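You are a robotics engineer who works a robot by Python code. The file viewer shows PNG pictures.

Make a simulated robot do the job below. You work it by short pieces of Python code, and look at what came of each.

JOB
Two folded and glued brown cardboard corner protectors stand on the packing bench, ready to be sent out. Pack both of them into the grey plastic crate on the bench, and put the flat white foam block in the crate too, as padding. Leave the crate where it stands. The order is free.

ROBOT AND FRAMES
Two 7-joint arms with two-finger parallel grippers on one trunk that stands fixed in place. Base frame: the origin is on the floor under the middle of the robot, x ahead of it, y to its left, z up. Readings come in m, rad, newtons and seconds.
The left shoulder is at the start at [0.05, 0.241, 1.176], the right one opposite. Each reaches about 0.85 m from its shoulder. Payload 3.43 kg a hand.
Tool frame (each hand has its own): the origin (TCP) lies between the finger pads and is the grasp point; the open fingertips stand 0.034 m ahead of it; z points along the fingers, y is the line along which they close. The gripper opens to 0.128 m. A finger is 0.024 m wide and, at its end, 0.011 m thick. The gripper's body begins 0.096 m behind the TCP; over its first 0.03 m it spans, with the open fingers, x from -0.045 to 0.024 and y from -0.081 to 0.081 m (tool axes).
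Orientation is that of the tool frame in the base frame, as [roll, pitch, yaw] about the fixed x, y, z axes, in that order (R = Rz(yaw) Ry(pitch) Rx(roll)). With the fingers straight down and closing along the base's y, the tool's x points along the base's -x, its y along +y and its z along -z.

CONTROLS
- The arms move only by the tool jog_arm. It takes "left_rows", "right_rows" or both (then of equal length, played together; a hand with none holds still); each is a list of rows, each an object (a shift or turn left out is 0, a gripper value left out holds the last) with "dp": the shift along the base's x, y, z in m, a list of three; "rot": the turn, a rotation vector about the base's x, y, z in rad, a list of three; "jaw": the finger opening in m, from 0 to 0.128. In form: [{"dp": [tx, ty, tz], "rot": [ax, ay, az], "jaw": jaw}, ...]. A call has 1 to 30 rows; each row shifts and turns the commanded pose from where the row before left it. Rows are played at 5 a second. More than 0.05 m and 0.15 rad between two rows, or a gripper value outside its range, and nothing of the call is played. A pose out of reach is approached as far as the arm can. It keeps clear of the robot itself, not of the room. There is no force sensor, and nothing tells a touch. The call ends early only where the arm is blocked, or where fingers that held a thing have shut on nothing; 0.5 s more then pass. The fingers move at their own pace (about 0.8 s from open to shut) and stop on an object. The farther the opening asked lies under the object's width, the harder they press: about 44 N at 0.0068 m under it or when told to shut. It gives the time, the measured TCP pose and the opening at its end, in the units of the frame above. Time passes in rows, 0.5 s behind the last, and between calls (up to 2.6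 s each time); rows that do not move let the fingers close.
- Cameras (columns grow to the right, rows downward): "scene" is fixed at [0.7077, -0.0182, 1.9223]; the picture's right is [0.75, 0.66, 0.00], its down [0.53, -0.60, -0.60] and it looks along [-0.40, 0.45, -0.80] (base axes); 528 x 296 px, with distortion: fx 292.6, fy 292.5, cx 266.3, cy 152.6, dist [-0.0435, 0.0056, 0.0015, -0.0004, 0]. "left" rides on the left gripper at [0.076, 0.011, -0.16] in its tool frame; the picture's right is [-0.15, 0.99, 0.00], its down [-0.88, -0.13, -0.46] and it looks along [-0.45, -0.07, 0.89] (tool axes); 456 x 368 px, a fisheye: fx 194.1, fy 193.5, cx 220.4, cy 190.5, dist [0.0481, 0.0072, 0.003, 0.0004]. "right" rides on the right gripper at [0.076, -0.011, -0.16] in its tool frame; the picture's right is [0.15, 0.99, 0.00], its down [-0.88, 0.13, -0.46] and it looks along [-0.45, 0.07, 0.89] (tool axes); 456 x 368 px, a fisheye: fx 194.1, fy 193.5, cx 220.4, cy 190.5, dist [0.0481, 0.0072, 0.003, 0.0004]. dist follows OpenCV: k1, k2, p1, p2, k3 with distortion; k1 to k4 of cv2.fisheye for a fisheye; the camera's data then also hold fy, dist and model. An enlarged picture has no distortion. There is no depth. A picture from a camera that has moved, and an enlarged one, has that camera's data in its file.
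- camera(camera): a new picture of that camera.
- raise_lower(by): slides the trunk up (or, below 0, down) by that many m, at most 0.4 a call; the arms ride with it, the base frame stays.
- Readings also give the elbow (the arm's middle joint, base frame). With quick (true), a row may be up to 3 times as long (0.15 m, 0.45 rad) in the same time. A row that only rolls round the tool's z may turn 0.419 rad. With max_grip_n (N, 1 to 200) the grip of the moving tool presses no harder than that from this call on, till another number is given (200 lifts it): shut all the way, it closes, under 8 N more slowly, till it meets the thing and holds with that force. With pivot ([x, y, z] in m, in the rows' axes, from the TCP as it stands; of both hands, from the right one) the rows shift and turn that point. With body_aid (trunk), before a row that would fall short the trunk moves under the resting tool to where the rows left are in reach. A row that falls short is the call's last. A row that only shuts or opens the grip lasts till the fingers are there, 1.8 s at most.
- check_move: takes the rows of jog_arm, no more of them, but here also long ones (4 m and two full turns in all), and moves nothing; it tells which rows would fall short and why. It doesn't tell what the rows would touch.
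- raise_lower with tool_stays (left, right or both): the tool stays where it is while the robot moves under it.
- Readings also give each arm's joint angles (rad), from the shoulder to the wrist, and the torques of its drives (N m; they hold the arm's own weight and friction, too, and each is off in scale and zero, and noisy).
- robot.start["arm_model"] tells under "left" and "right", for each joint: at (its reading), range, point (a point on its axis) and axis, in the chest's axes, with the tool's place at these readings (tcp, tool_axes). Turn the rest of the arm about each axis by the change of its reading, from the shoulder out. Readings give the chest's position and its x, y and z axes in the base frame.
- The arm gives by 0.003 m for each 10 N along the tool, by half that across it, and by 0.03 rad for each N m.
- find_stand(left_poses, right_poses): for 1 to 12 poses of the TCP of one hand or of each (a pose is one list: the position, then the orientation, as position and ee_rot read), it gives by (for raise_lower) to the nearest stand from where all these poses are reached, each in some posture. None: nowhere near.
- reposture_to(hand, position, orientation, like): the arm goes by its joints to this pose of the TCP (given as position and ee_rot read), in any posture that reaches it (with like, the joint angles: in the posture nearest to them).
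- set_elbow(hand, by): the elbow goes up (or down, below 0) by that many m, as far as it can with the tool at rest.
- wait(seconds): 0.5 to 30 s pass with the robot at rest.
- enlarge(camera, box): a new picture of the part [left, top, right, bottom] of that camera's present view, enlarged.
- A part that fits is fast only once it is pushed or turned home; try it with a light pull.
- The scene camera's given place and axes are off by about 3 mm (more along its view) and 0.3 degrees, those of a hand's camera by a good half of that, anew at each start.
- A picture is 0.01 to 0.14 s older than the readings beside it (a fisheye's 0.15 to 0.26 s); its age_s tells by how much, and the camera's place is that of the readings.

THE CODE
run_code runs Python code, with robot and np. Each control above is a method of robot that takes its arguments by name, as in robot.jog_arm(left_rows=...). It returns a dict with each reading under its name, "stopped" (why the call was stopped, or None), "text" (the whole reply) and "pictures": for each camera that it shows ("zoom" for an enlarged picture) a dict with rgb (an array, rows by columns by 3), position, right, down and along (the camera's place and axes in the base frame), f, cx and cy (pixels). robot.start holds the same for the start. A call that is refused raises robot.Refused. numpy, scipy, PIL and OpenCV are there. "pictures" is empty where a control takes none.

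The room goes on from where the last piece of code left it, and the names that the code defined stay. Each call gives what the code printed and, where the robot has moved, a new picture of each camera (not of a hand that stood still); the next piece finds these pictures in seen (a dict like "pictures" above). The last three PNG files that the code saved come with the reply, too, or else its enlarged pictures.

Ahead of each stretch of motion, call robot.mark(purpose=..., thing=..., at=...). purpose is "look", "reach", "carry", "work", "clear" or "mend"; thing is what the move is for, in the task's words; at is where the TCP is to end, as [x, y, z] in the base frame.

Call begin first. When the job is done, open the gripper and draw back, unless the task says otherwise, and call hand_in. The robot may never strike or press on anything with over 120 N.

Request:
begin()

```text
The code runs in /workdir/runs/start0.
time: 0.0
left_position: [0.3102, 0.4757, 1.3699]
left_ee_rot: [3.14, 0.0, -3.141]
left_gripper_width: 0.1277
left_joint angles: [2.745, -0.035, 1.855, 1.009, 0.433, 2.011, 2.072]
left_joint torques: [10.91, -4.51, -1.22, -4.71, -0.11, 0.11, 0.08]
left_elbow: [0.1746, 0.2477, 1.4606]
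right_position: [0.304, 0.0048, 1.3352]
right_ee_rot: [3.139, -0.003, 3.139]
right_gripper_width: 0.1279
right_joint angles: [2.51, 0.096, -1.48, 1.182, -0.696, 2.011, -1.801]
right_joint torques: [9.45, 4.54, 3.46, -4.36, 0.05, -0.06, -0.04]
right_elbow: [0.2336, -0.2514, 1.4273]
trunk travel left (down, up): [-0.348, 0.053]
chest position: [-0.0007, -0.0001, 1.1769]
chest axes: [[1.0, 0.0, 0.0], [0.0, 1.0, 0.0], [0.0, 0.0, 1.0]]
at 0 s; pictures: scene, right, left
```

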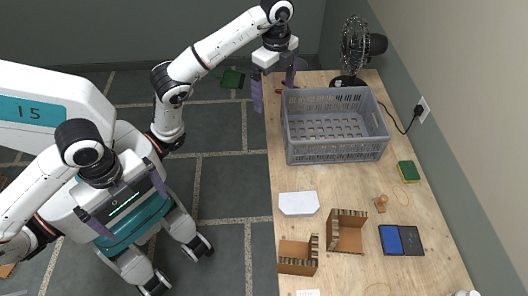

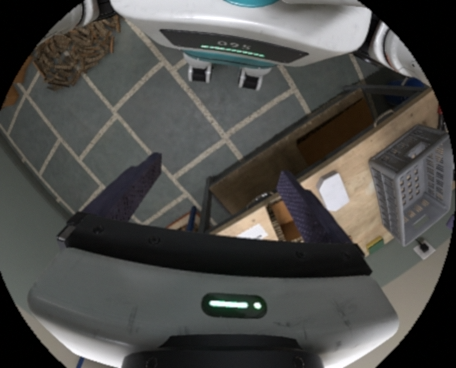

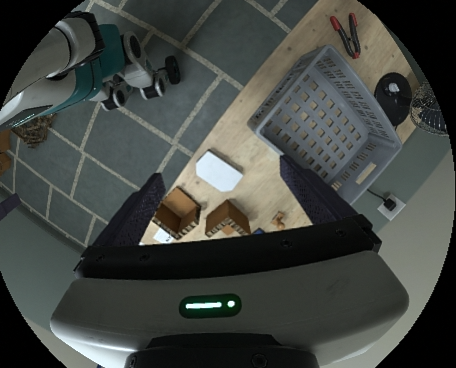

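```python
import json
print(robot.start.keys())
for k,v in robot.start['pictures'].items():
    print(k,{kk:(vv if kk!='rgb' else vv.shape) for kk,vv in v.items()})
print(robot.start['arm_model'])
z1=robot.enlarge(camera='scene',box=[260,175,390,290])
z2=robot.enlarge(camera='scene',box=[265,70,405,180])
print(z1['text'])
print({kk:(vv if kk!='rgb' else vv.shape) for kk,vv in z1['pictures']['zoom'].items()})
```

```text
dict_keys(['stopped', 'text', 'time', 'left_position', 'left_ee_rot', 'left_gripper_width', 'left_joint angles', 'left_joint torques', 'left_elbow', 'right_position', 'right_ee_rot', 'right_gripper_width', 'right_joint angles', 'right_joint torques', 'right_elbow', 'trunk travel left (down, up)', 'chest position', 'chest axes', 'pictures', 'arm_model'])
scene {'position': array([ 0.7077, -0.0182,  1.9223]), 'right': array([0.7473, 0.6644, 0.    ]), 'down': array([ 0.5321, -0.5985, -0.5989]), 'along': array([-0.3979,  0.4476, -0.8008]), 'f': 292.6, 'cx': 266.3, 'cy': 152.6, 'fy': 292.5, 'dist': array([-0.0435,  0.0056,  0.0015, -0.0004,  0.    ]), 'model': 'radial', 'age_s': 0.136, 'rgb': (296, 528, 3)}
right {'position': array([ 0.2293, -0.0065,  1.4938]), 'right': array([-0.1452,  0.9894,  0.0021]), 'down': array([0.8824, 0.1286, 0.4527]), 'along': array([ 0.4476,  0.0677, -0.8917]), 'f': 194.1, 'cx': 220.4, 'cy': 190.5, 'fy': 193.5, 'dist': array([0.0481, 0.0072, 0.003 , 0.0004]), 'model': 'fisheye', 'age_s': 0.199, 'rgb': (368, 456, 3)}
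left {'position': array([0.2339, 0.4889, 1.5286]), 'right': array([ 1.464e-01,  9.893e-01, -3.000e-04]), 'down': array([ 0.8801, -0.1301,  0.4565]), 'along': array([ 0.4516, -0.0672, -0.8897]), 'f': 194.1, 'cx': 220.4, 'cy': 190.5, 'fy': 193.5, 'dist': array([0.0481, 0.0072, 0.003 , 0.0004]), 'model': 'fisheye', 'age_s': 0.179, 'rgb': (368, 456, 3)}
{'left': {'at': [2.7454, -0.03508, 1.85511, 1.0088, 0.43249, 2.00992, 2.07223], 'range': [[-1.15192, 2.96706], [-0.40143, 2.56563], [-2.56563, 2.56563], [0.03491, 2.51327], [-2.86234, 2.86234], [-2.00713, 2.00713], [-3.00197, 3.00197]], 'point': [[0.05, 0.1767, 0.0], [0.05, 0.2411, 0.0], [0.0859, 0.2379, 0.0857], [0.175, 0.2495, 0.2843], [0.2204, 0.3148, 0.3416], [0.3092, 0.4766, 0.4285], [0.3092, 0.4766, 0.3735]], 'axis': [[0.0, -1.0, 0.0], [-0.9226, 0.0, 0.3859], [-0.3856, 0.035, -0.922], [-0.8818, 0.2802, 0.3794], [-0.4354, -0.7931, -0.426], [-0.8767, 0.4811, 0.0003], [-0.0002, -0.0009, 1.0]], 'slides': [False, False, False, False, False, False, False], 'tcp': [0.3093, 0.4768, 0.1925], 'tool_axes': [[-1.0, 0.0004, -0.0002], [0.0004, 1.0, 0.0009], [0.0002, 0.0009, -1.0]]}, 'right': {'at': [2.50978, 0.09634, -1.47952, 1.18124, -0.69621, 2.00992, -1.80048], 'range': [[-1.15192, 2.96706], [-0.40143, 2.56563], [-2.56563, 2.56563], [0.03491, 2.51327], [-2.86234, 2.86234], [-2.00713, 2.00713], [-3.00197, 3.00197]], 'point': [[0.05, -0.1768, 0.0], [0.05, -0.2412, 0.0], [0.1047, -0.2501, 0.0747], [0.2319, -0.2511, 0.2516], [0.2628, -0.1759, 0.3064], [0.3051, 0.0037, 0.3934], [0.3051, 0.0038, 0.3384]], 'axis': [[0.0, -1.0, 0.0], [0.807, 0.0, -0.5906], [0.5878, -0.0961, 0.8032], [-0.8088, -0.0907, 0.5811], [0.2075, 0.8805, 0.4263], [-0.9735, 0.2288, 0.0013], [-0.0009, 0.0015, -1.0]], 'slides': [False, False, False, False, False, False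, False], 'tcp': [0.3049, 0.0041, 0.1574], 'tool_axes': [[-1.0, 0.0011, 0.001], [0.0011, 1.0, 0.0015], [-0.0009, 0.0015, -1.0]]}}
2.53 times; it has an f, cx and cy of its own
{'position': array([ 0.7077, -0.0182,  1.9223]), 'right': array([0.7473, 0.6644, 0.    ]), 'down': array([ 0.5321, -0.5985, -0.5989]), 'along': array([-0.3979,  0.4476, -0.8008]), 'f': 740.5, 'cx': 112.7, 'cy': -56.8, 'age_s': 0.136, 'rgb': (296, 528, 3)}
at 0 s; pictures: 002_zoom.png, 003_zoom.png
```

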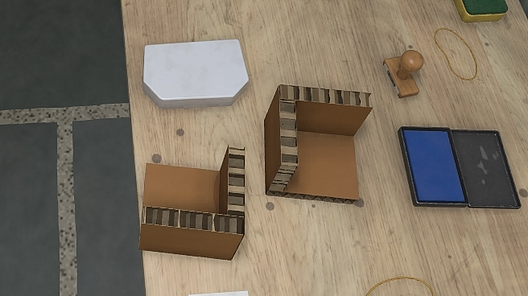

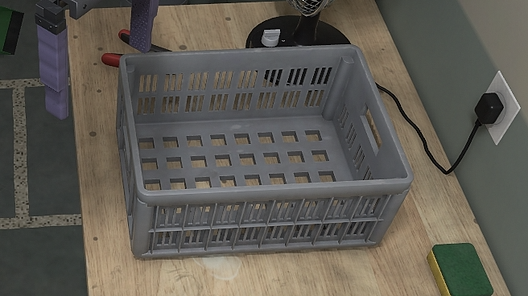

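```python
from PIL import Image
import cv2
Z={}
def zoom(name,cam,box,scale=2):
    r=robot.enlarge(camera=cam,box=box)
    p=r['pictures']['zoom']; Z[name]=p
    im=Image.fromarray(p['rgb']); im=im.resize((im.width*scale,im.height*scale),Image.BICUBIC); im.save(name+'.png')
    print(name,r['text'],p['rgb'].shape,p['f'],p['cx'],p['cy'])
    return p
Z['s_all']=z1['pictures']['zoom'];Z['s_crate']=z2['pictures']['zoom']
zoom('sA','scene',[268,225,330,282]);zoom('sB','scene',[315,203,378,260]);zoom('sF','scene',[270,182,330,225])
```

```text
sA 5.11 times; it has an f, cx and cy of its own (296, 528, 3) 1495.5 95.0 -370.8
sB 5.11 times; it has an f, cx and cy of its own (296, 528, 3) 1495.5 -149.6 -258.4
sF 6.84 times; it has an f, cx and cy of its own (296, 528, 3) 2002.0 32.5 -201.3
at 0 s; pictures: sA.png, sB.png, sF.png
```

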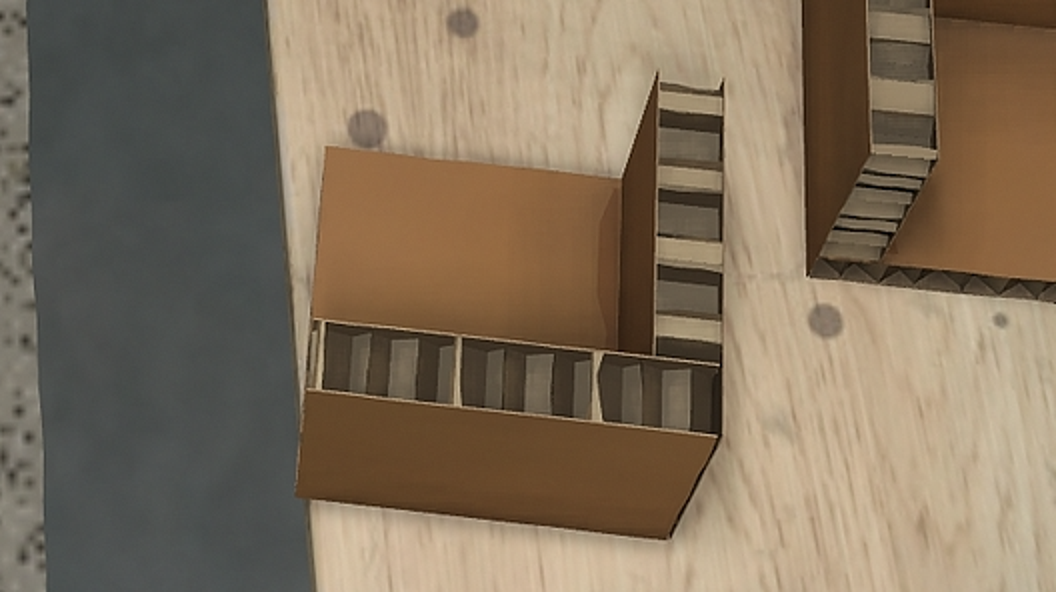

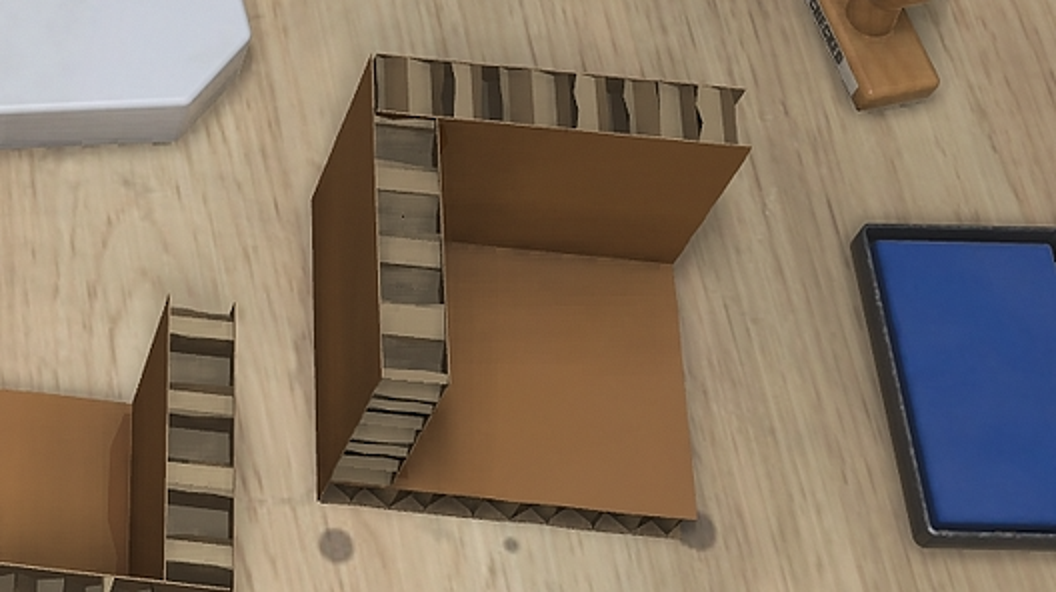

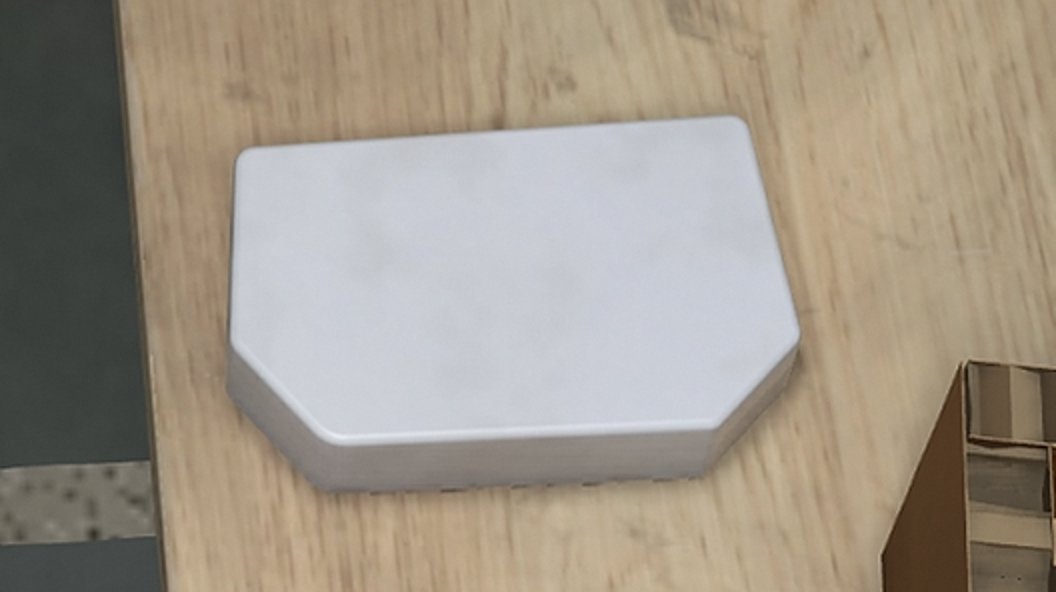

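```python
zoom('lAB','left',[145,175,260,250]);zoom('lF','left',[180,135,260,205]);zoom('lC','left',[240,35,410,210])
```

```text
lAB 3.73 times; it has an f, cx and cy of its own (456, 456, 3) 724.2 302.3 138.7
lF 5.50 times; it has an f, cx and cy of its own (456, 456, 3) 1067.8 230.2 346.0
lC 1.03 times; it has an f, cx and cy of its own (456, 456, 3) 199.7 27.6 428.1
at 0 s; pictures: lAB.png, lF.png, lC.png
```

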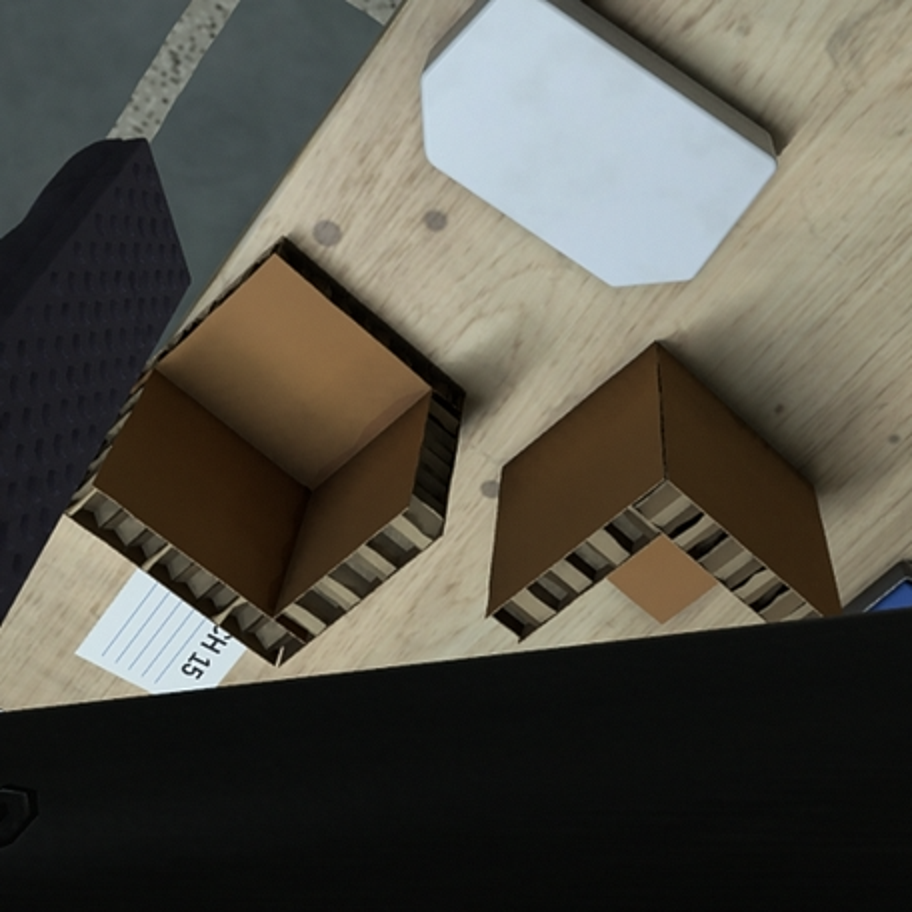

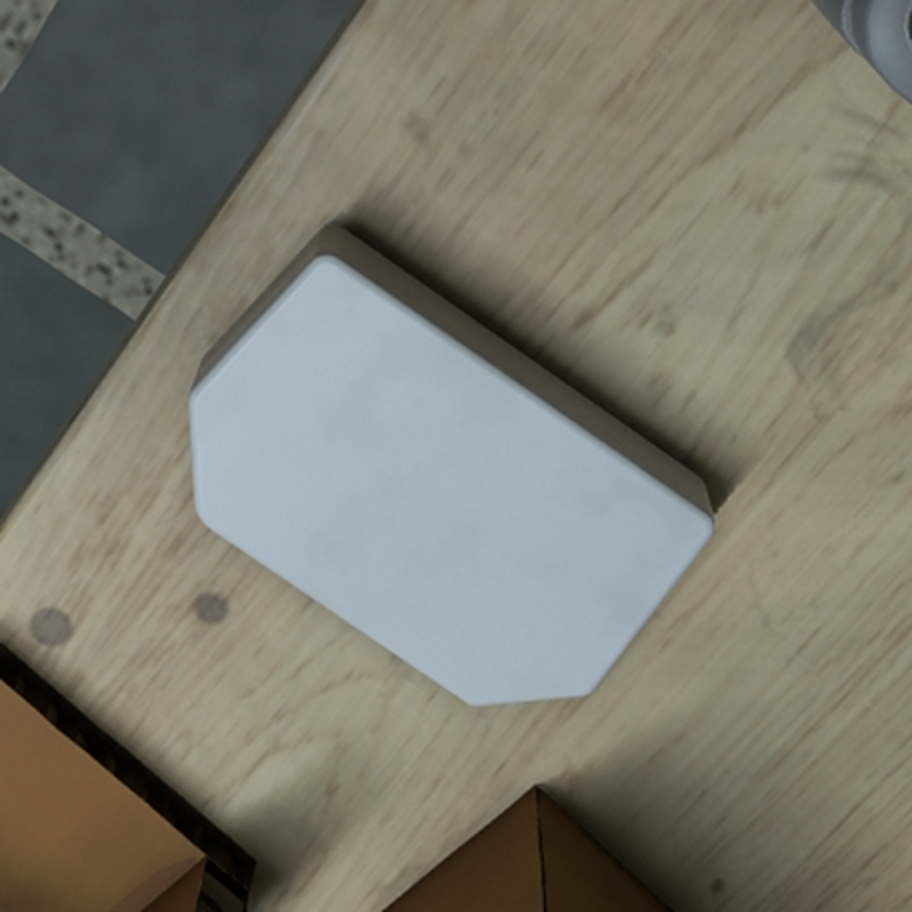

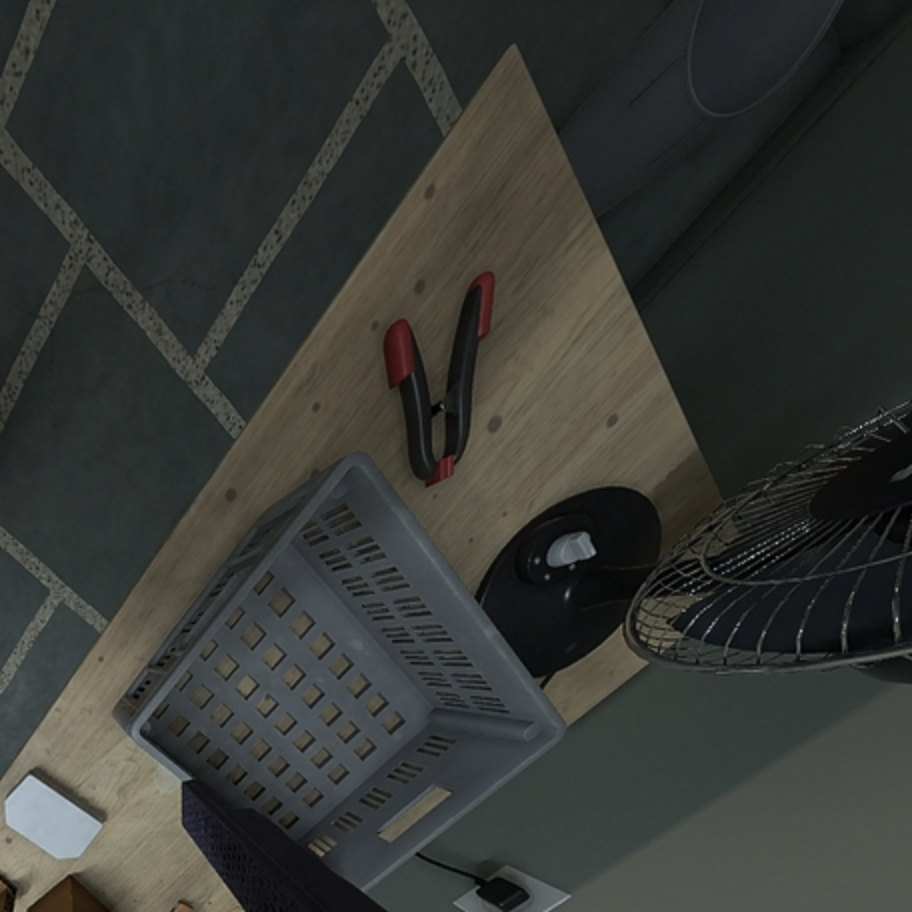

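```python
np.set_printoptions(precision=4,suppress=True,linewidth=150)
def ray(p,uv,scale=2):
    if isinstance(p,str): p=Z[p]
    u=(uv[0]+.5)/scale-.5; v=(uv[1]+.5)/scale-.5
    K=np.array([[p['f'],0,p['cx']],[0,p.get('fy',p['f']),p['cy']],[0,0,1.]])
    m=p.get('model')
    pt=np.array([[[u,v]]],float)
    if m=='fisheye': x,y=cv2.fisheye.undistortPoints(pt,K,np.array(p['dist'],float))[0,0]
    elif m=='radial': x,y=cv2.undistortPoints(pt,K,np.array(p['dist'],float))[0,0]
    else: x,y=(u-p['cx'])/p['f'],(v-p['cy'])/p['f']
    d=x*np.array(p['right'])+y*np.array(p['down'])+np.array(p['along'])
    return np.array(p['position']),d/np.linalg.norm(d)
def proj(p,X,scale=2):
    if isinstance(p,str): p=Z[p]
    X=np.atleast_2d(X)-np.array(p['position'])
    c=np.stack([X@np.array(p['right']),X@np.array(p['down']),X@np.array(p['along'])],1)
    K=np.array([[p['f'],0,p['cx']],[0,p.get('fy',p['f']),p['cy']],[0,0,1.]])
    m=p.get('model')
    if m=='fisheye': uv=cv2.fisheye.projectPoints(c[None],np.zeros(3),np.zeros(3),K,np.array(p['dist'],float))[0][0]
    elif m=='radial': uv=cv2.projectPoints(c,np.zeros(3),np.zeros(3),K,np.array(p['dist'],float))[0][:,0]
    else: uv=c[:,:2]/c[:,2:]*p['f']+[p['cx'],p['cy']]
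    return (uv+.5)*scale-.5
def tri(*obs):
    A=np.zeros((3,3));b=np.zeros(3);rs=[ray(*o) for o in obs]
    for o,d in rs:
        M=np.eye(3)-np.outer(d,d);A+=M;b+=M@o
    X=np.linalg.solve(A,b)
    return X,round(max(np.linalg.norm(np.cross(X-o,d)) for o,d in rs),4)
def onz(p,uv,z,scale=2):
    o,d=ray(p,uv,scale);return o+d*(z-o[2])/d[2]
print('knot1',tri(('sA',(367,128)),('lAB',(327,233))))
print('knot2',tri(('sA',(461,22)),('lAB',(435,220))))
print('knot3',tri(('sA',(825,320)),('lAB',(490,489))))
print('A floor free corner',tri(('sA',(327,147)),('lAB',(277,252))))
print('A top outer corner',tri(('sA',(720,436)),('lAB',(281,666))))
print('A top wall1 end outer',tri(('sA',(307,389)),('lAB',(66,514))))
print('A top wall1 end inner',tri(('sA',(313,318)),('lAB',(93,486))))
print('A top wall2 end outer',tri(('sA',(723,79)),('lAB',(442,535))))
print('A top wall2 end inner',tri(('sA',(658,72)),('lAB',(409,507))))
print('B top outer corner',tri(('sB',(373,54)),('lAB',(665,478))))
print('B top wall1 end outer',tri(('sB',(382,378)),('lAB',(487,615))))
print('B top wall1 end inner',tri(('sB',(449,383)),('lAB',(520,641))))
print('B bot outer corner',tri(('sB',(312,203)),('lAB',(657,341))))
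print('B bot wall1 end',tri(('sB',(319,501)),('lAB',(503,467))))
print('B floor free corner',tri(('sB',(696,520)),('lAB',(663,623))))
for a,b in [((238,152),(326,254)),((745,117),(714,522)),((800,338),(589,694)),((717,427),(474,705)),((330,443),(200,517)),((231,343),(190,400))]:
    print('F',tri(('sF',a),('lF',b)))
zoom('sC','scene',[272,78,398,172],3);zoom('lC2','left',[245,90,330,175]);zoom('rC','right',[360,115,455,255])
```

```text
knot1 (array([0.5032, 0.3114, 0.9065]), np.float64(0.0047))
knot2 (array([0.5036, 0.3635, 0.9073]), np.float64(0.0048))
knot3 (array([0.6593, 0.3618, 0.9079]), np.float64(0.004))
A floor free corner (array([0.5012, 0.2913, 0.925 ]), np.float64(0.0048))
A top outer corner (array([0.6619, 0.2722, 1.0223]), np.float64(0.005))
A top wall1 end outer (array([0.5647, 0.2023, 1.0236]), np.float64(0.0055))
A top wall1 end inner (array([0.5525, 0.2187, 1.024 ]), np.float64(0.005))
A top wall2 end outer (array([0.5995, 0.3598, 1.0238]), np.float64(0.0045))
A top wall2 end inner (array([0.5832, 0.3485, 1.0233]), np.float64(0.0048))
B top outer corner (array([0.5836, 0.4589, 1.0252]), np.float64(0.004))
B top wall1 end outer (array([0.6468, 0.371 , 1.0226]), np.float64(0.0041))
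B top wall1 end inner (array([0.6631, 0.3831, 1.0233]), np.float64(0.0041))
B bot outer corner (array([0.5842, 0.4584, 0.9069]), np.float64(0.0049))
B bot wall1 end (array([0.6469, 0.3707, 0.9074]), np.float64(0.0042))
B floor free corner (array([0.7443, 0.4407, 0.9273]), np.float64(0.004))
F (array([0.3866, 0.4233, 0.9401]), np.float64(0.0055))
F (array([0.484 , 0.5242, 0.9416]), np.float64(0.0038))
F (array([0.5352, 0.4801, 0.9409]), np.float64(0.0046))
F (array([0.5339, 0.4443, 0.9405]), np.float64(0.0047))
F (array([0.4603, 0.3727, 0.9391]), np.float64(0.0048))
F (array([0.4229, 0.3771, 0.9409]), np.float64(0.0054))
sC 3.11 times; it has an f, cx and cy of its own (296, 528, 3) 911.0 47.5 235.5
lC2 4.26 times; it has an f, cx and cy of its own (456, 456, 3) 827.4 -105.9 519.5
rC 0.55 times; it has an f, cx and cy of its own (456, 456, 3) 106.3 227.8 227.8
at 0 s; pictures: sC.png, lC2.png, rC.png
```

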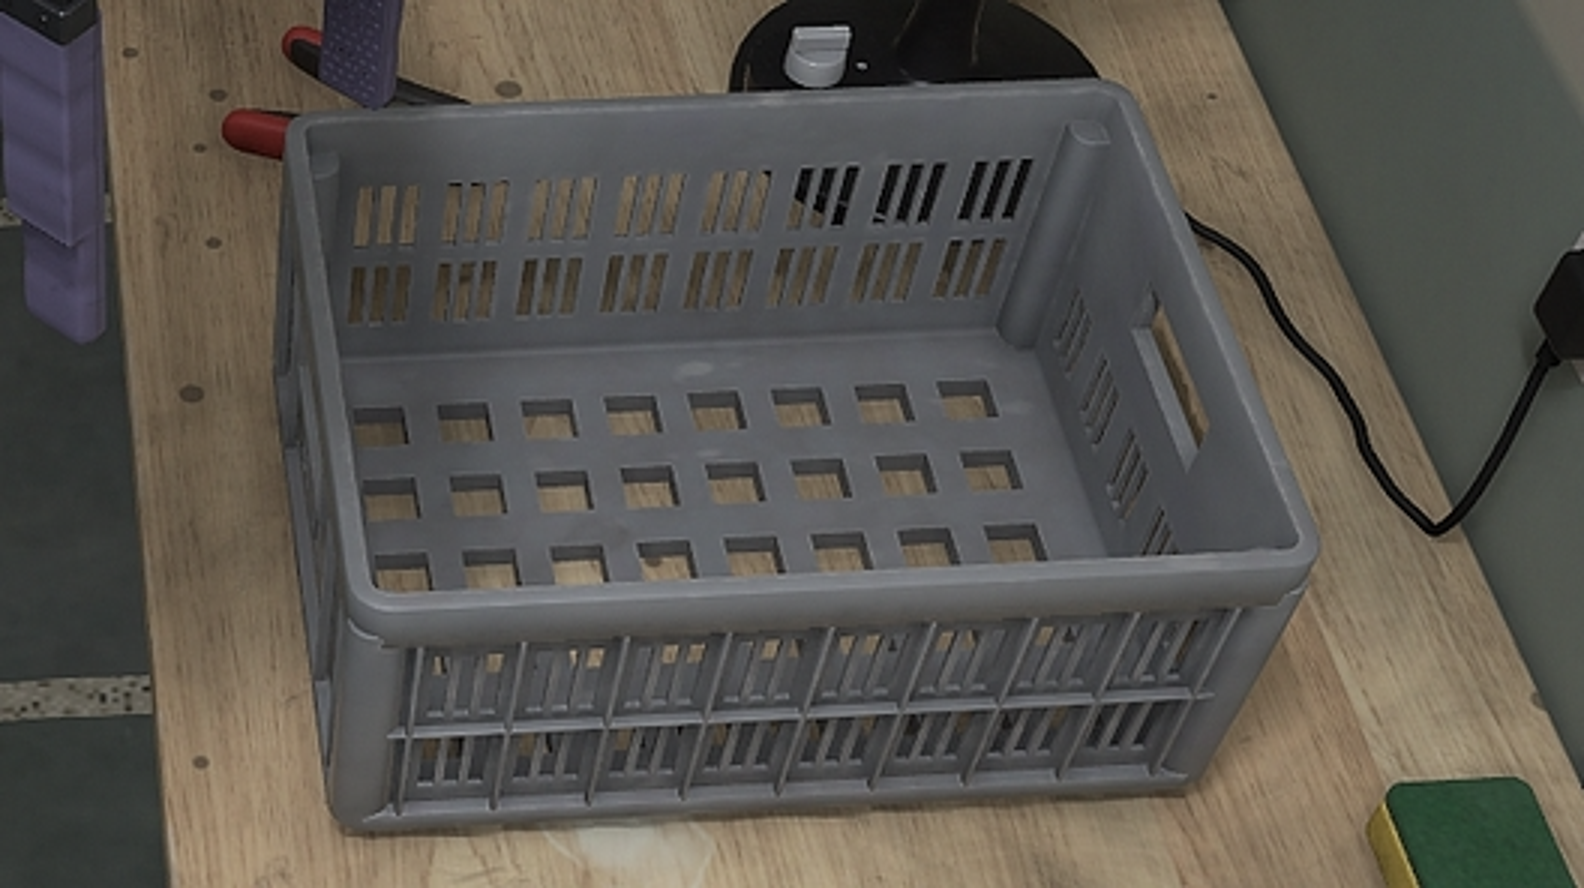

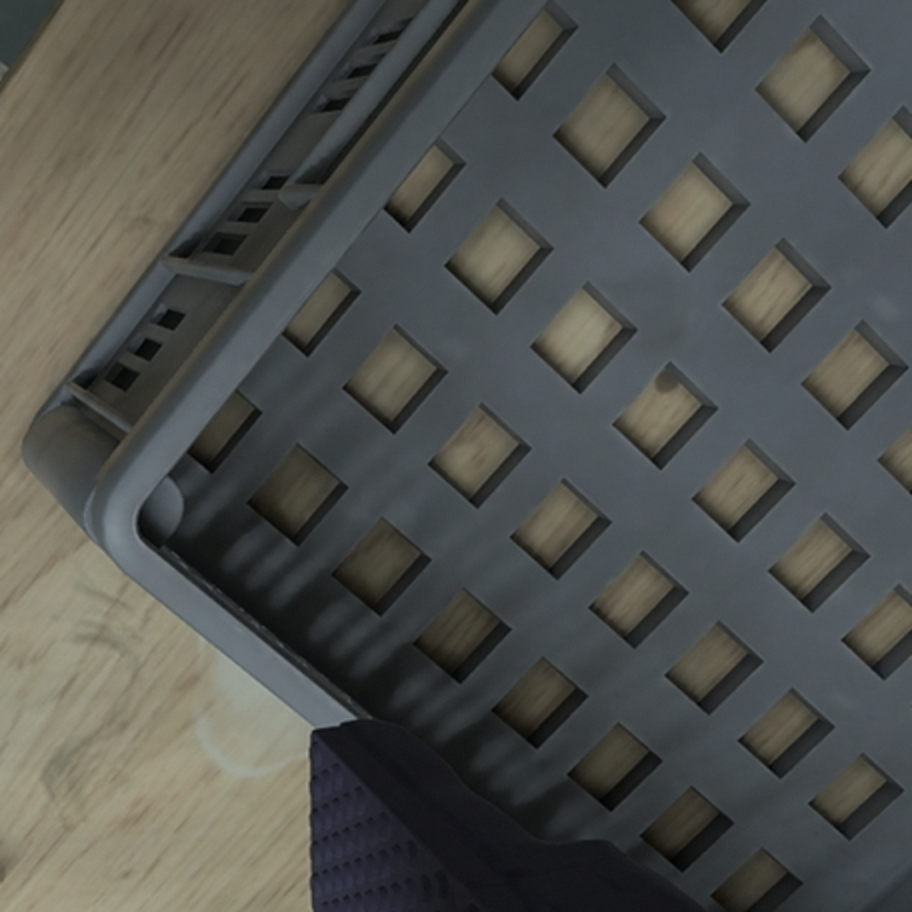

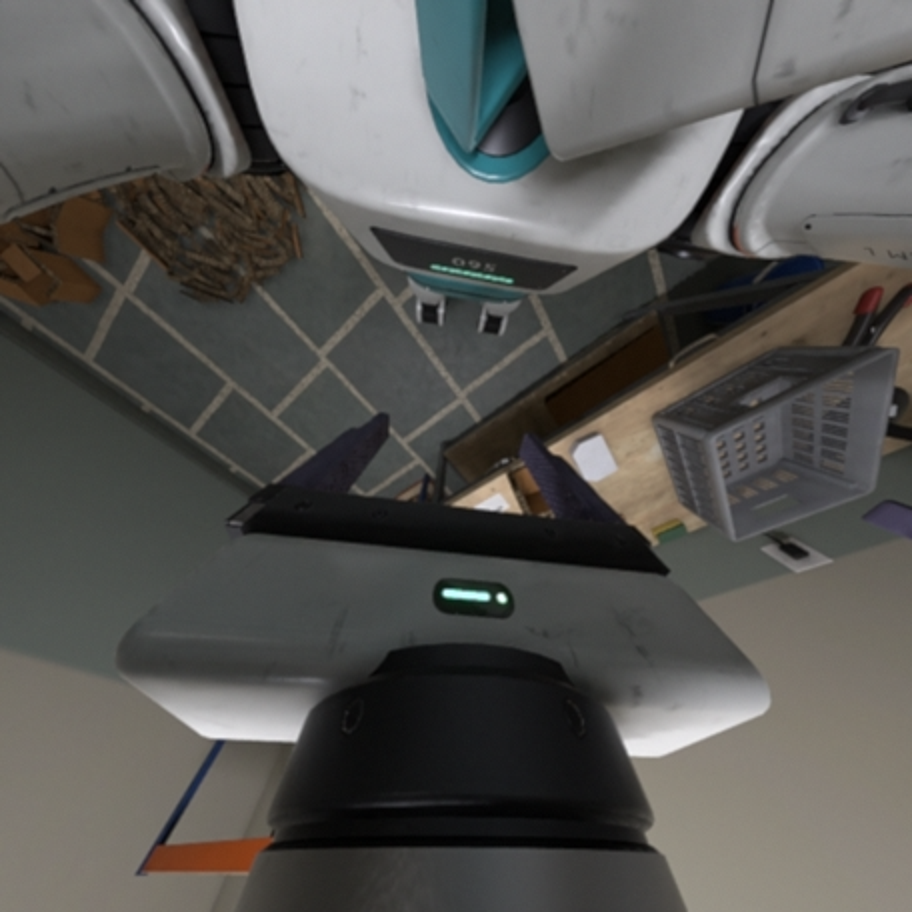

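```python
# inner rim corners
print('near-left',tri(('sC',(374,593),3),('lC2',(132,530),2)))
print('far-left',tri(('sC',(303,128),3),('lC',(356,463),2)))
print('far-right',tri(('sC',(1117,92),3),('lC',(556,730),2)))
for z in (1.06,1.07,1.08): 
    print(z,[onz('sC',uv,z,3) for uv in [(374,593),(303,128),(1117,92),(1302,545)]])
# floor: hole with the knot : scene (637,543)-(692,540); left (669,363) top,(718,408) right
print('hole',tri(('sC',(637,543),3),('lC2',(669,363),2)),tri(('sC',(692,540),3),('lC2',(718,408),2)))
print('knot',tri(('sC',(652,563),3),('lC2',(665,383),2)))
print('post top',tri(('sC',(1085,135),3),('lC',(530,732),2)))
print('knob',tri(('sC',(822,33),3),('lC',(582,546),2)))
zoom('sFan','scene',[300,0,420,100]);zoom('lC3','left',[300,90,415,205]);zoom('lC4','left',[280,35,370,125])
```

```text
near-left (array([0.3222, 0.5619, 1.0792]), np.float64(0.0058))
far-left (array([0.1306, 0.748 , 1.0875]), np.float64(0.0059))
far-right (array([0.3891, 1.0185, 1.0782]), np.float64(0.001))
1.06 [array([0.3107, 0.5695, 1.06  ]), array([0.1099, 0.7666, 1.06  ]), array([0.382 , 1.0424, 1.06  ]), array([0.5806, 0.8437, 1.06  ])]
1.07 [array([0.3153, 0.5627, 1.07  ]), array([0.1169, 0.7575, 1.07  ]), array([0.3858, 1.0301, 1.07  ]), array([0.5821, 0.8337, 1.07  ])]
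1.08 [array([0.3199, 0.5559, 1.08  ]), array([0.1238, 0.7484, 1.08  ]), array([0.3895, 1.0178, 1.08  ]), array([0.5836, 0.8237, 1.08  ])]
hole (array([0.3261, 0.7696, 0.93  ]), np.float64(0.0042)) (array([0.3438, 0.7888, 0.9287]), np.float64(0.0034))
knot (array([0.3342, 0.7743, 0.9178]), np.float64(0.0046))
post top (array([0.3893, 0.9969, 1.0696]), np.float64(0.0017))
knob (array([0.2165, 1.0684, 0.9891]), np.float64(0.0001))
sFan 2.85 times; it has an f, cx and cy of its own (296, 528, 3) 833.0 -8.7 446.4
lC3 2.05 times; it has an f, cx and cy of its own (456, 456, 3) 398.6 -172.2 369.5
lC4 2.66 times; it has an f, cx and cy of its own (456, 456, 3) 515.8 -164.0 641.4
at 0 s; pictures: sFan.png, lC3.png, lC4.png
```

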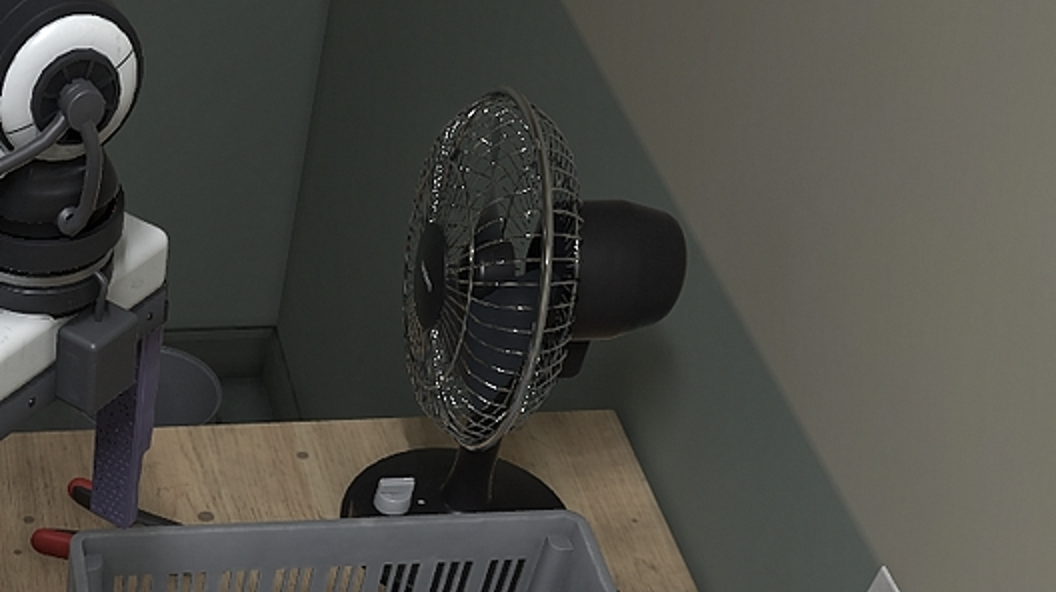

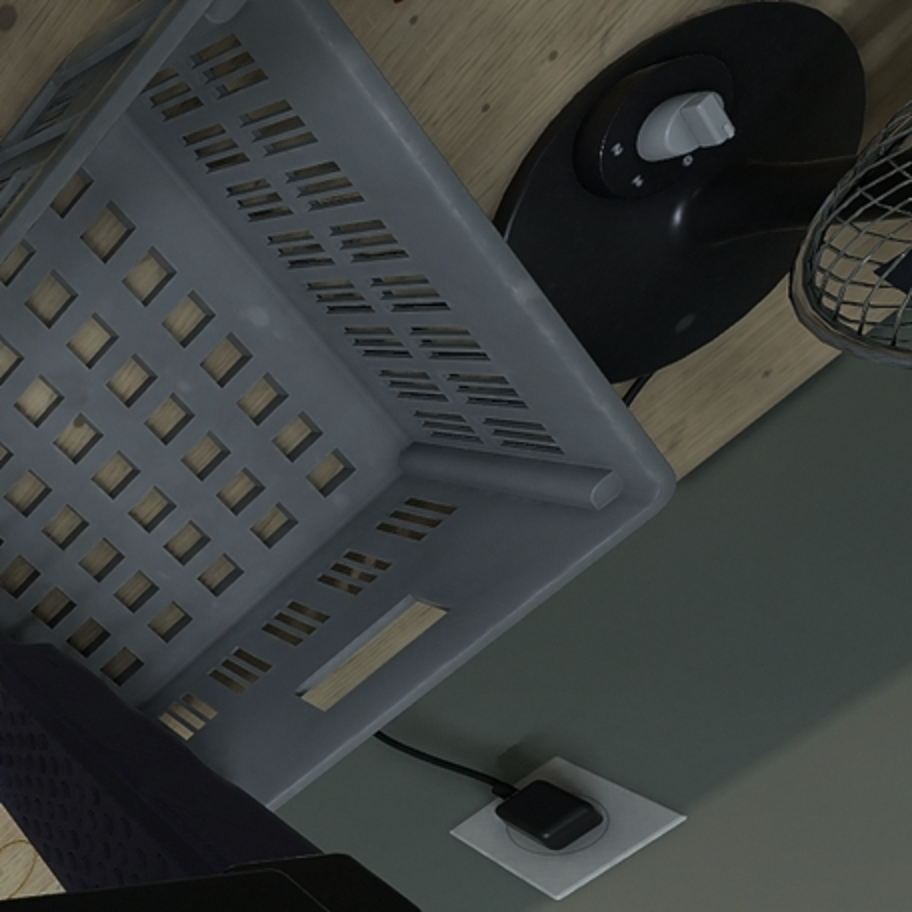

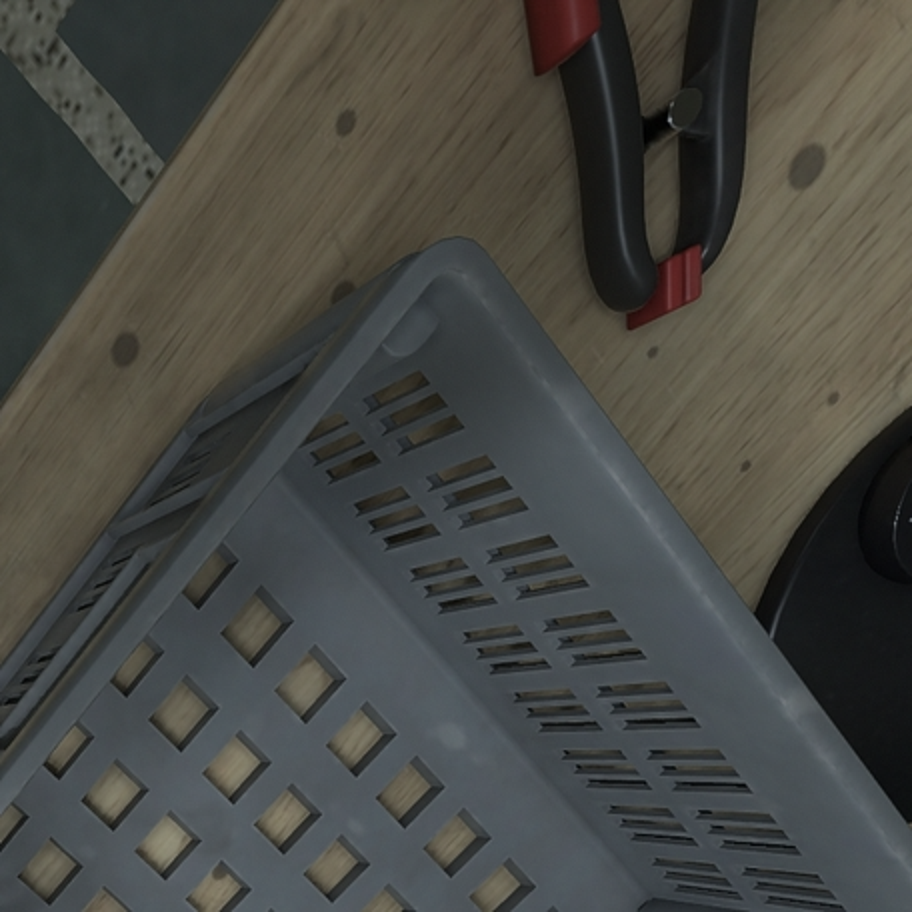

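```python
from scipy.spatial.transform import Rotation as Rot, Slerp
print('k4',tri(('sC',(191,393),3),('lC4',(125,349),2)))
print('k5',tri(('sC',(213,242),3),('lC4',(346,123),2)))
print('k6',tri(('sC',(508,89),3),('lC4',(807,166),2)))
print('k7',tri(('sC',(201,762),3),('lC',(101,659),2)))
print('k8',tri(('sFan',(303,455),2),('lC',(612,421),2)))
print('k9',tri(('sC',(218,94),3),('lC',(420,287),2)))
print('k10',tri(('sC',(130,52),3),('lC',(429,191),2)))
zoom('sG','scene',[225,0,325,120]);zoom('sG2','scene',[40,115,190,250]);zoom('sR','scene',[330,150,528,296])
```

```text
k4 (array([0.0984, 0.7117, 0.9173]), np.float64(0.0057))
k5 (array([0.04  , 0.7961, 0.9242]), np.float64(0.0058))
k6 (array([0.0877, 0.981 , 0.9371]), np.float64(0.0034))
k7 (array([0.2484, 0.5457, 0.9104]), np.float64(0.0052))
k8 (array([0.1046, 1.1036, 0.9392]), np.float64(0.0014))
k9 (array([-0.0277,  0.878 ,  0.9333]), np.float64(0.0056))
k10 (array([-0.0871,  0.8729,  0.9315]), np.float64(0.0056))
sG 2.42 times; it has an f, cx and cy of its own (296, 528, 3) 707.7 242.3 375.1
sG2 2.13 times; it has an f, cx and cy of its own (296, 528, 3) 624.5 593.9 83.0
sR 1.95 times; it has an f, cx and cy of its own (296, 528, 3) 569.7 -29.5 5.9
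at 0 s; pictures: sG.png, sG2.png, sR.png
```

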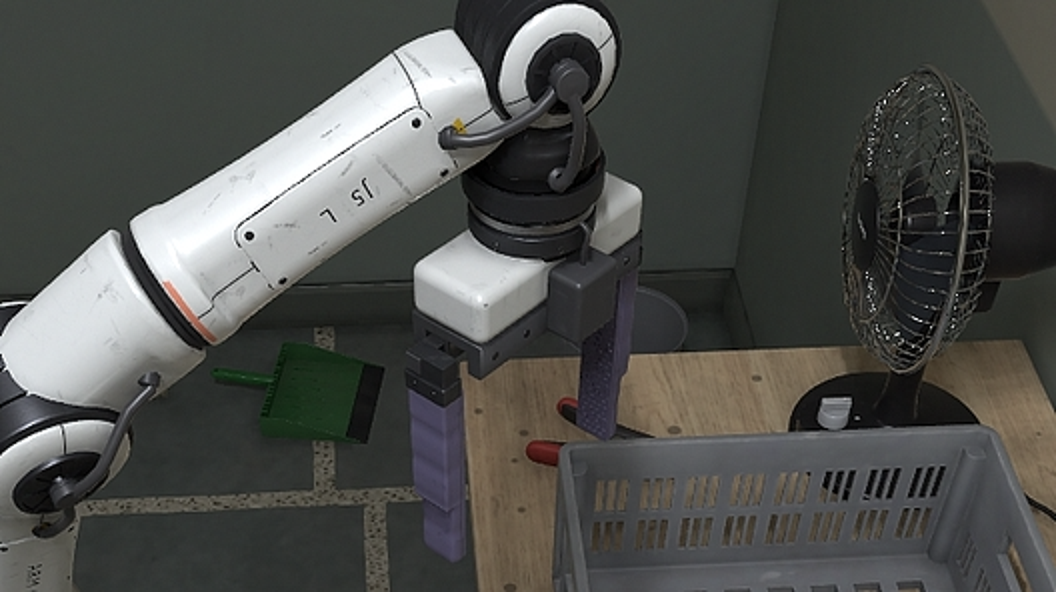

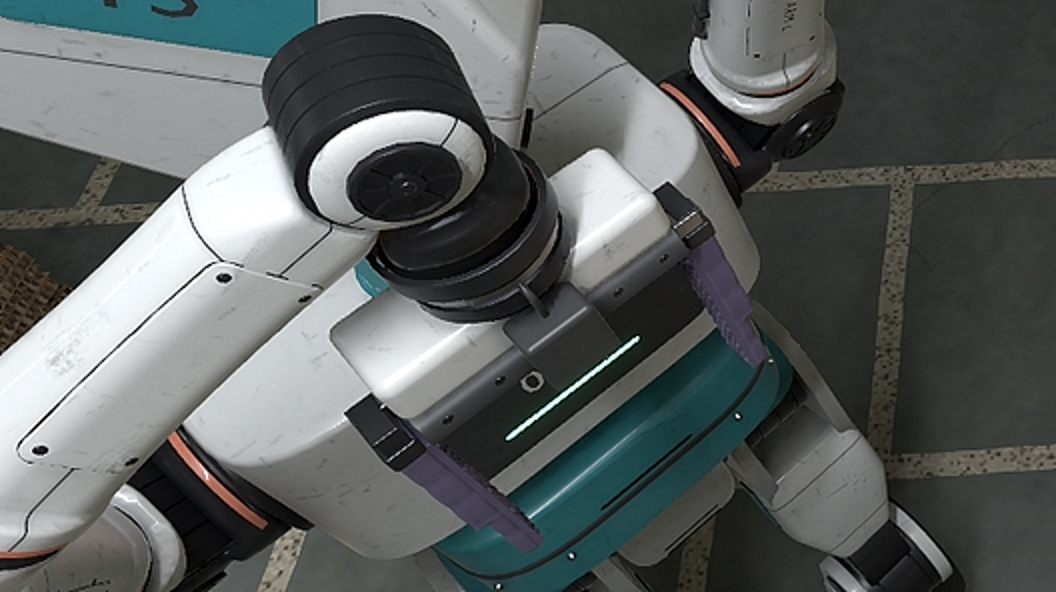

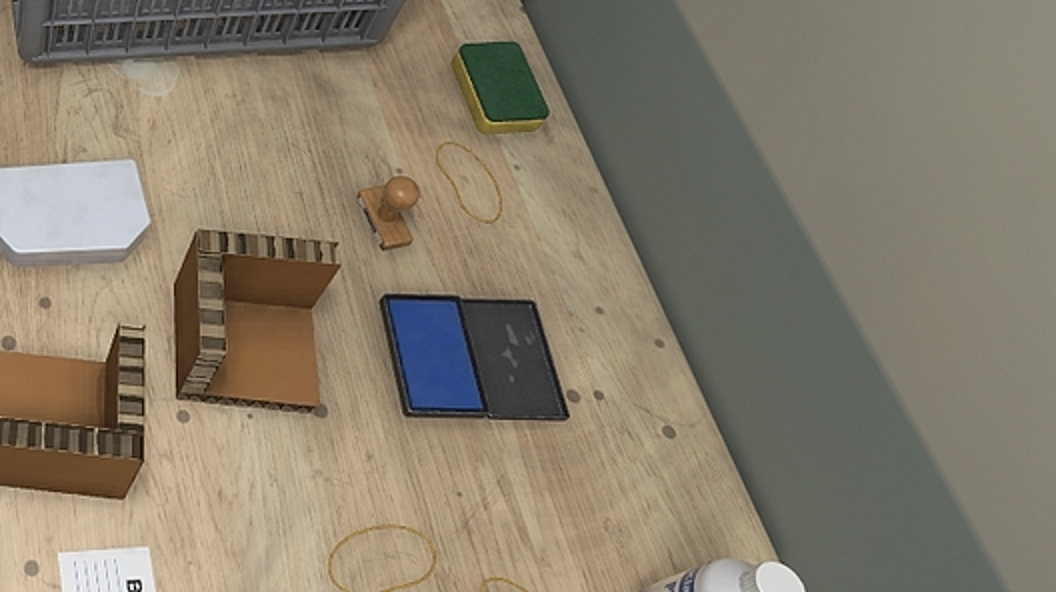

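```python
from scipy.optimize import least_squares
# name: (height group or None, observations)
PTS={
'k1':('bench',[('sA',(367,128),2),('lAB',(327,233),2)]),
'k2':('bench',[('sA',(461,22),2),('lAB',(435,220),2)]),
'k3':('bench',[('sA',(825,320),2),('lAB',(490,489),2)]),
'k4':('bench',[('sC',(191,393),3),('lC4',(125,349),2)]),
'k5':('bench',[('sC',(213,242),3),('lC4',(346,123),2)]),
'k6':('bench',[('sC',(508,89),3),('lC4',(807,166),2)]),
'k7':('bench',[('sC',(201,762),3),('lC',(101,659),2)]),
'k8':('bench',[('sFan',(303,455),2),('lC',(612,421),2)]),
'k9':('bench',[('sC',(218,94),3),('lC',(420,287),2)]),
'k10':('bench',[('sC',(130,52),3),('lC',(429,191),2)]),
'Bb0':('bench',[('sB',(312,203),2),('lAB',(657,341),2)]),
'Bb1':('bench',[('sB',(319,501),2),('lAB',(503,467),2)]),
'Af':(None,[('sA',(327,147),2),('lAB',(277,252),2)]),
'A0':('top',[('sA',(720,436),2),('lAB',(281,666),2)]),
'A1o':('top',[('sA',(307,389),2),('lAB',(66,514),2)]),
'A1i':('top',[('sA',(313,318),2),('lAB',(93,486),2)]),
'A2o':('top',[('sA',(723,79),2),('lAB',(442,535),2)]),
'A2i':('top',[('sA',(658,72),2),('lAB',(409,507),2)]),
'B0':('top',[('sB',(373,54),2),('lAB',(665,478),2)]),
'B1o':('top',[('sB',(382,378),2),('lAB',(487,615),2)]),
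'B1i':('top',[('sB',(449,383),2),('lAB',(520,641),2)]),
'Bf':(None,[('sB',(696,520),2),('lAB',(663,623),2)]),
'C0':('rim',[('sC',(374,593),3),('lC2',(132,530),2)]),
'C1':('rim',[('sC',(303,128),3),('lC4',(448,268),2)]),
'C2':('rim',[('sC',(1115,93),3),('lC3',(660,490),2)]),
'h1':('floor',[('sC',(637,543),3),('lC2',(669,363),2)]),
'h2':('floor',[('sC',(692,540),3),('lC2',(718,408),2)]),
'h3':('floor',[('sC',(989,379),3),('lC3',(356,469),2)]),
}
for i,(a,b) in enumerate([((238,152),(326,254)),((745,117),(714,522)),((800,338),(589,694)),((717,427),(474,705)),((330,443),(200,517)),((231,343),(190,400))]):
    PTS['F%d'%i]=('foam',[('sF',a,2),('lF',b,2)])
def axes(p): return np.stack([p['right'],p['down'],p['along']],1)
def key(n): return tuple(np.round(Z[n]['position'],3))
CAL={}
def corr(p,kind,cal=None):
    cal=cal or CAL
    q=dict(p);A=axes(p);pos=np.array(p['position'],float)
    if kind=='s':
        A=Rot.from_rotvec(cal['s'][3:]).as_matrix()@A;pos=pos+cal['s'][:3]
    elif kind=='l':
        k=tuple(np.round(p['position'],3))
        pos=pos+A@cal['l'][:3];A=A@Rot.from_rotvec(cal['l'][3:]).as_matrix()
        if k in cal: A=Rot.from_rotvec(cal[k][3:]).as_matrix()@A;pos=pos+cal[k][:3]
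    q['position']=pos;q['right'],q['down'],q['along']=A.T
    return q
def C(n): return corr(Z[n],n[0])
def bundle():
    global CAL,P,H
    groups=sorted({g for g,_ in PTS.values() if g});names=list(PTS)
    pics=sorted({o[0] for _,ob in PTS.values() for o in ob})
    keys=sorted({key(n) for n in pics if n[0]=='l'})
    X0=np.array([tri(*PTS[n][1])[0] for n in names])
    g0=[np.mean([X0[i,2] for i,n in enumerate(names) if PTS[n][0]==g]) for g in groups]
    nc=12+6*len(keys)
    def unpack(x):
        cal={'s':x[:6],'l':x[6:12]}
        for i,k in enumerate(keys):cal[k]=x[12+6*i:18+6*i]
        return cal,dict(zip(groups,x[nc:nc+len(groups)])),dict(zip(names,x[nc+len(groups):].reshape(-1,3)))
    def res(x):
        cal,h,pp=unpack(x);r=[x[:3]/.003,x[3:6]/.0045,x[6:9]/.0017,x[9:12]/.003]
        for k in keys:r+= [cal[k][:3]/.0007,cal[k][3:]/.002]
        cp={n:corr(Z[n],n[0],cal) for n in pics}
        for n in names:
            g,ob=PTS[n];s=.0015 if n[0] in 'FC' else .0005
            for nm,uv,sc in ob:
                o,d=ray(cp[nm],uv,sc);r.append(np.cross(pp[n]-o,d)/s)
            if g:r.append([(pp[n][2]-h[g])/(.0003 if g=='bench' else .001)])
        return np.concatenate(r)
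    s=least_squares(res,np.r_[np.zeros(nc),g0,X0.ravel()],x_scale=.003)
    CAL,H,P=unpack(s.x);cov=np.linalg.inv(s.jac.T@s.jac)
    print('cost',2*s.cost,'n',len(names));print(CAL);print(H,np.sqrt(np.diag(cov))[nc:nc+len(groups)])
bundle()
for n in P:print(n,P[n])
print('C3',onz(C('sC'),(1302,545),H['rim'],3))
print('B2o',onz(C('sB'),(745,89),H['top']),'B2i',onz(C('sB'),(751,146),H['top']))
print('floor edge far',onz(C('sC'),(400,360),H['floor'],3),onz(C('sC'),(980,334),H['floor'],3))
print('floor edge right',onz(C('sC'),(1040,360),H['floor'],3),onz(C('sC'),(1108,550),H['floor'],3))
```

```text
cost 35.92660234467921 n 34
{'s': array([ 0.0039,  0.0034, -0.001 ,  0.001 , -0.0036, -0.0051]), 'l': array([-0.0013, -0.0008, -0.0008, -0.0009,  0.002 ,  0.0025]), (np.float64(0.234), np.float64(0.489), np.float64(1.529)): array([-0.0002, -0.0002,  0.0001,  0.0012, -0.0006, -0.0006])}
{'bench': np.float64(0.9019608535676195), 'floor': np.float64(0.9134528452668924), 'foam': np.float64(0.9344794577304417), 'rim': np.float64(1.0686330007953522), 'top': np.float64(1.019805166205494)} [0.0038 0.0038 0.0038 0.0037 0.0033]
k1 [0.5084 0.3141 0.9019]
k2 [0.5092 0.3665 0.902 ]
k3 [0.6662 0.3643 0.9021]
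k4 [0.0985 0.7237 0.902 ]
k5 [0.0359 0.8147 0.902 ]
k6 [0.0798 1.0177 0.902 ]
k7 [0.2523 0.5517 0.9019]
k8 [0.0968 1.149  0.902 ]
k9 [-0.0389  0.9065  0.902 ]
k10 [-0.0996  0.8999  0.902 ]
Bb0 [0.5909 0.4617 0.9018]
Bb1 [0.6537 0.3732 0.902 ]
Af [0.5062 0.2939 0.9205]
A0 [0.6675 0.2736 1.0194]
A1o [0.5693 0.2041 1.0203]
A1i [0.5571 0.2205 1.0205]
A2o [0.6056 0.3619 1.0199]
A2i [0.589  0.3506 1.0196]
B0 [0.5905 0.4619 1.02  ]
B1o [0.6532 0.3729 1.0192]
B1i [0.6697 0.385  1.0196]
Bf [0.7522 0.4433 0.9224]
C0 [0.3267 0.5685 1.0689]
C1 [0.1285 0.7654 1.0686]
C2 [0.3967 1.0358 1.0684]
h1 [0.3311 0.783  0.9138]
h2 [0.3492 0.8022 0.9132]
h3 [0.4012 0.9901 0.9133]
F0 [0.3915 0.4271 0.9344]
F1 [0.4904 0.5289 0.9344]
F2 [0.5418 0.4839 0.9345]
F3 [0.5403 0.4478 0.9345]
F4 [0.4654 0.3758 0.9344]
F5 [0.4279 0.3806 0.9346]
C3 [0.5932 0.8393 1.0686]
B2o [0.6888 0.5324 1.0198] B2i [0.7003 0.5159 1.0198]
floor edge far [0.17   0.8031 0.9135] [0.3814 1.0149 0.9135]
floor edge right [0.4139 1.0191 0.9135] [0.5031 0.9298 0.9135]
at 0 s; pictures: none, as the robot has not moved
```

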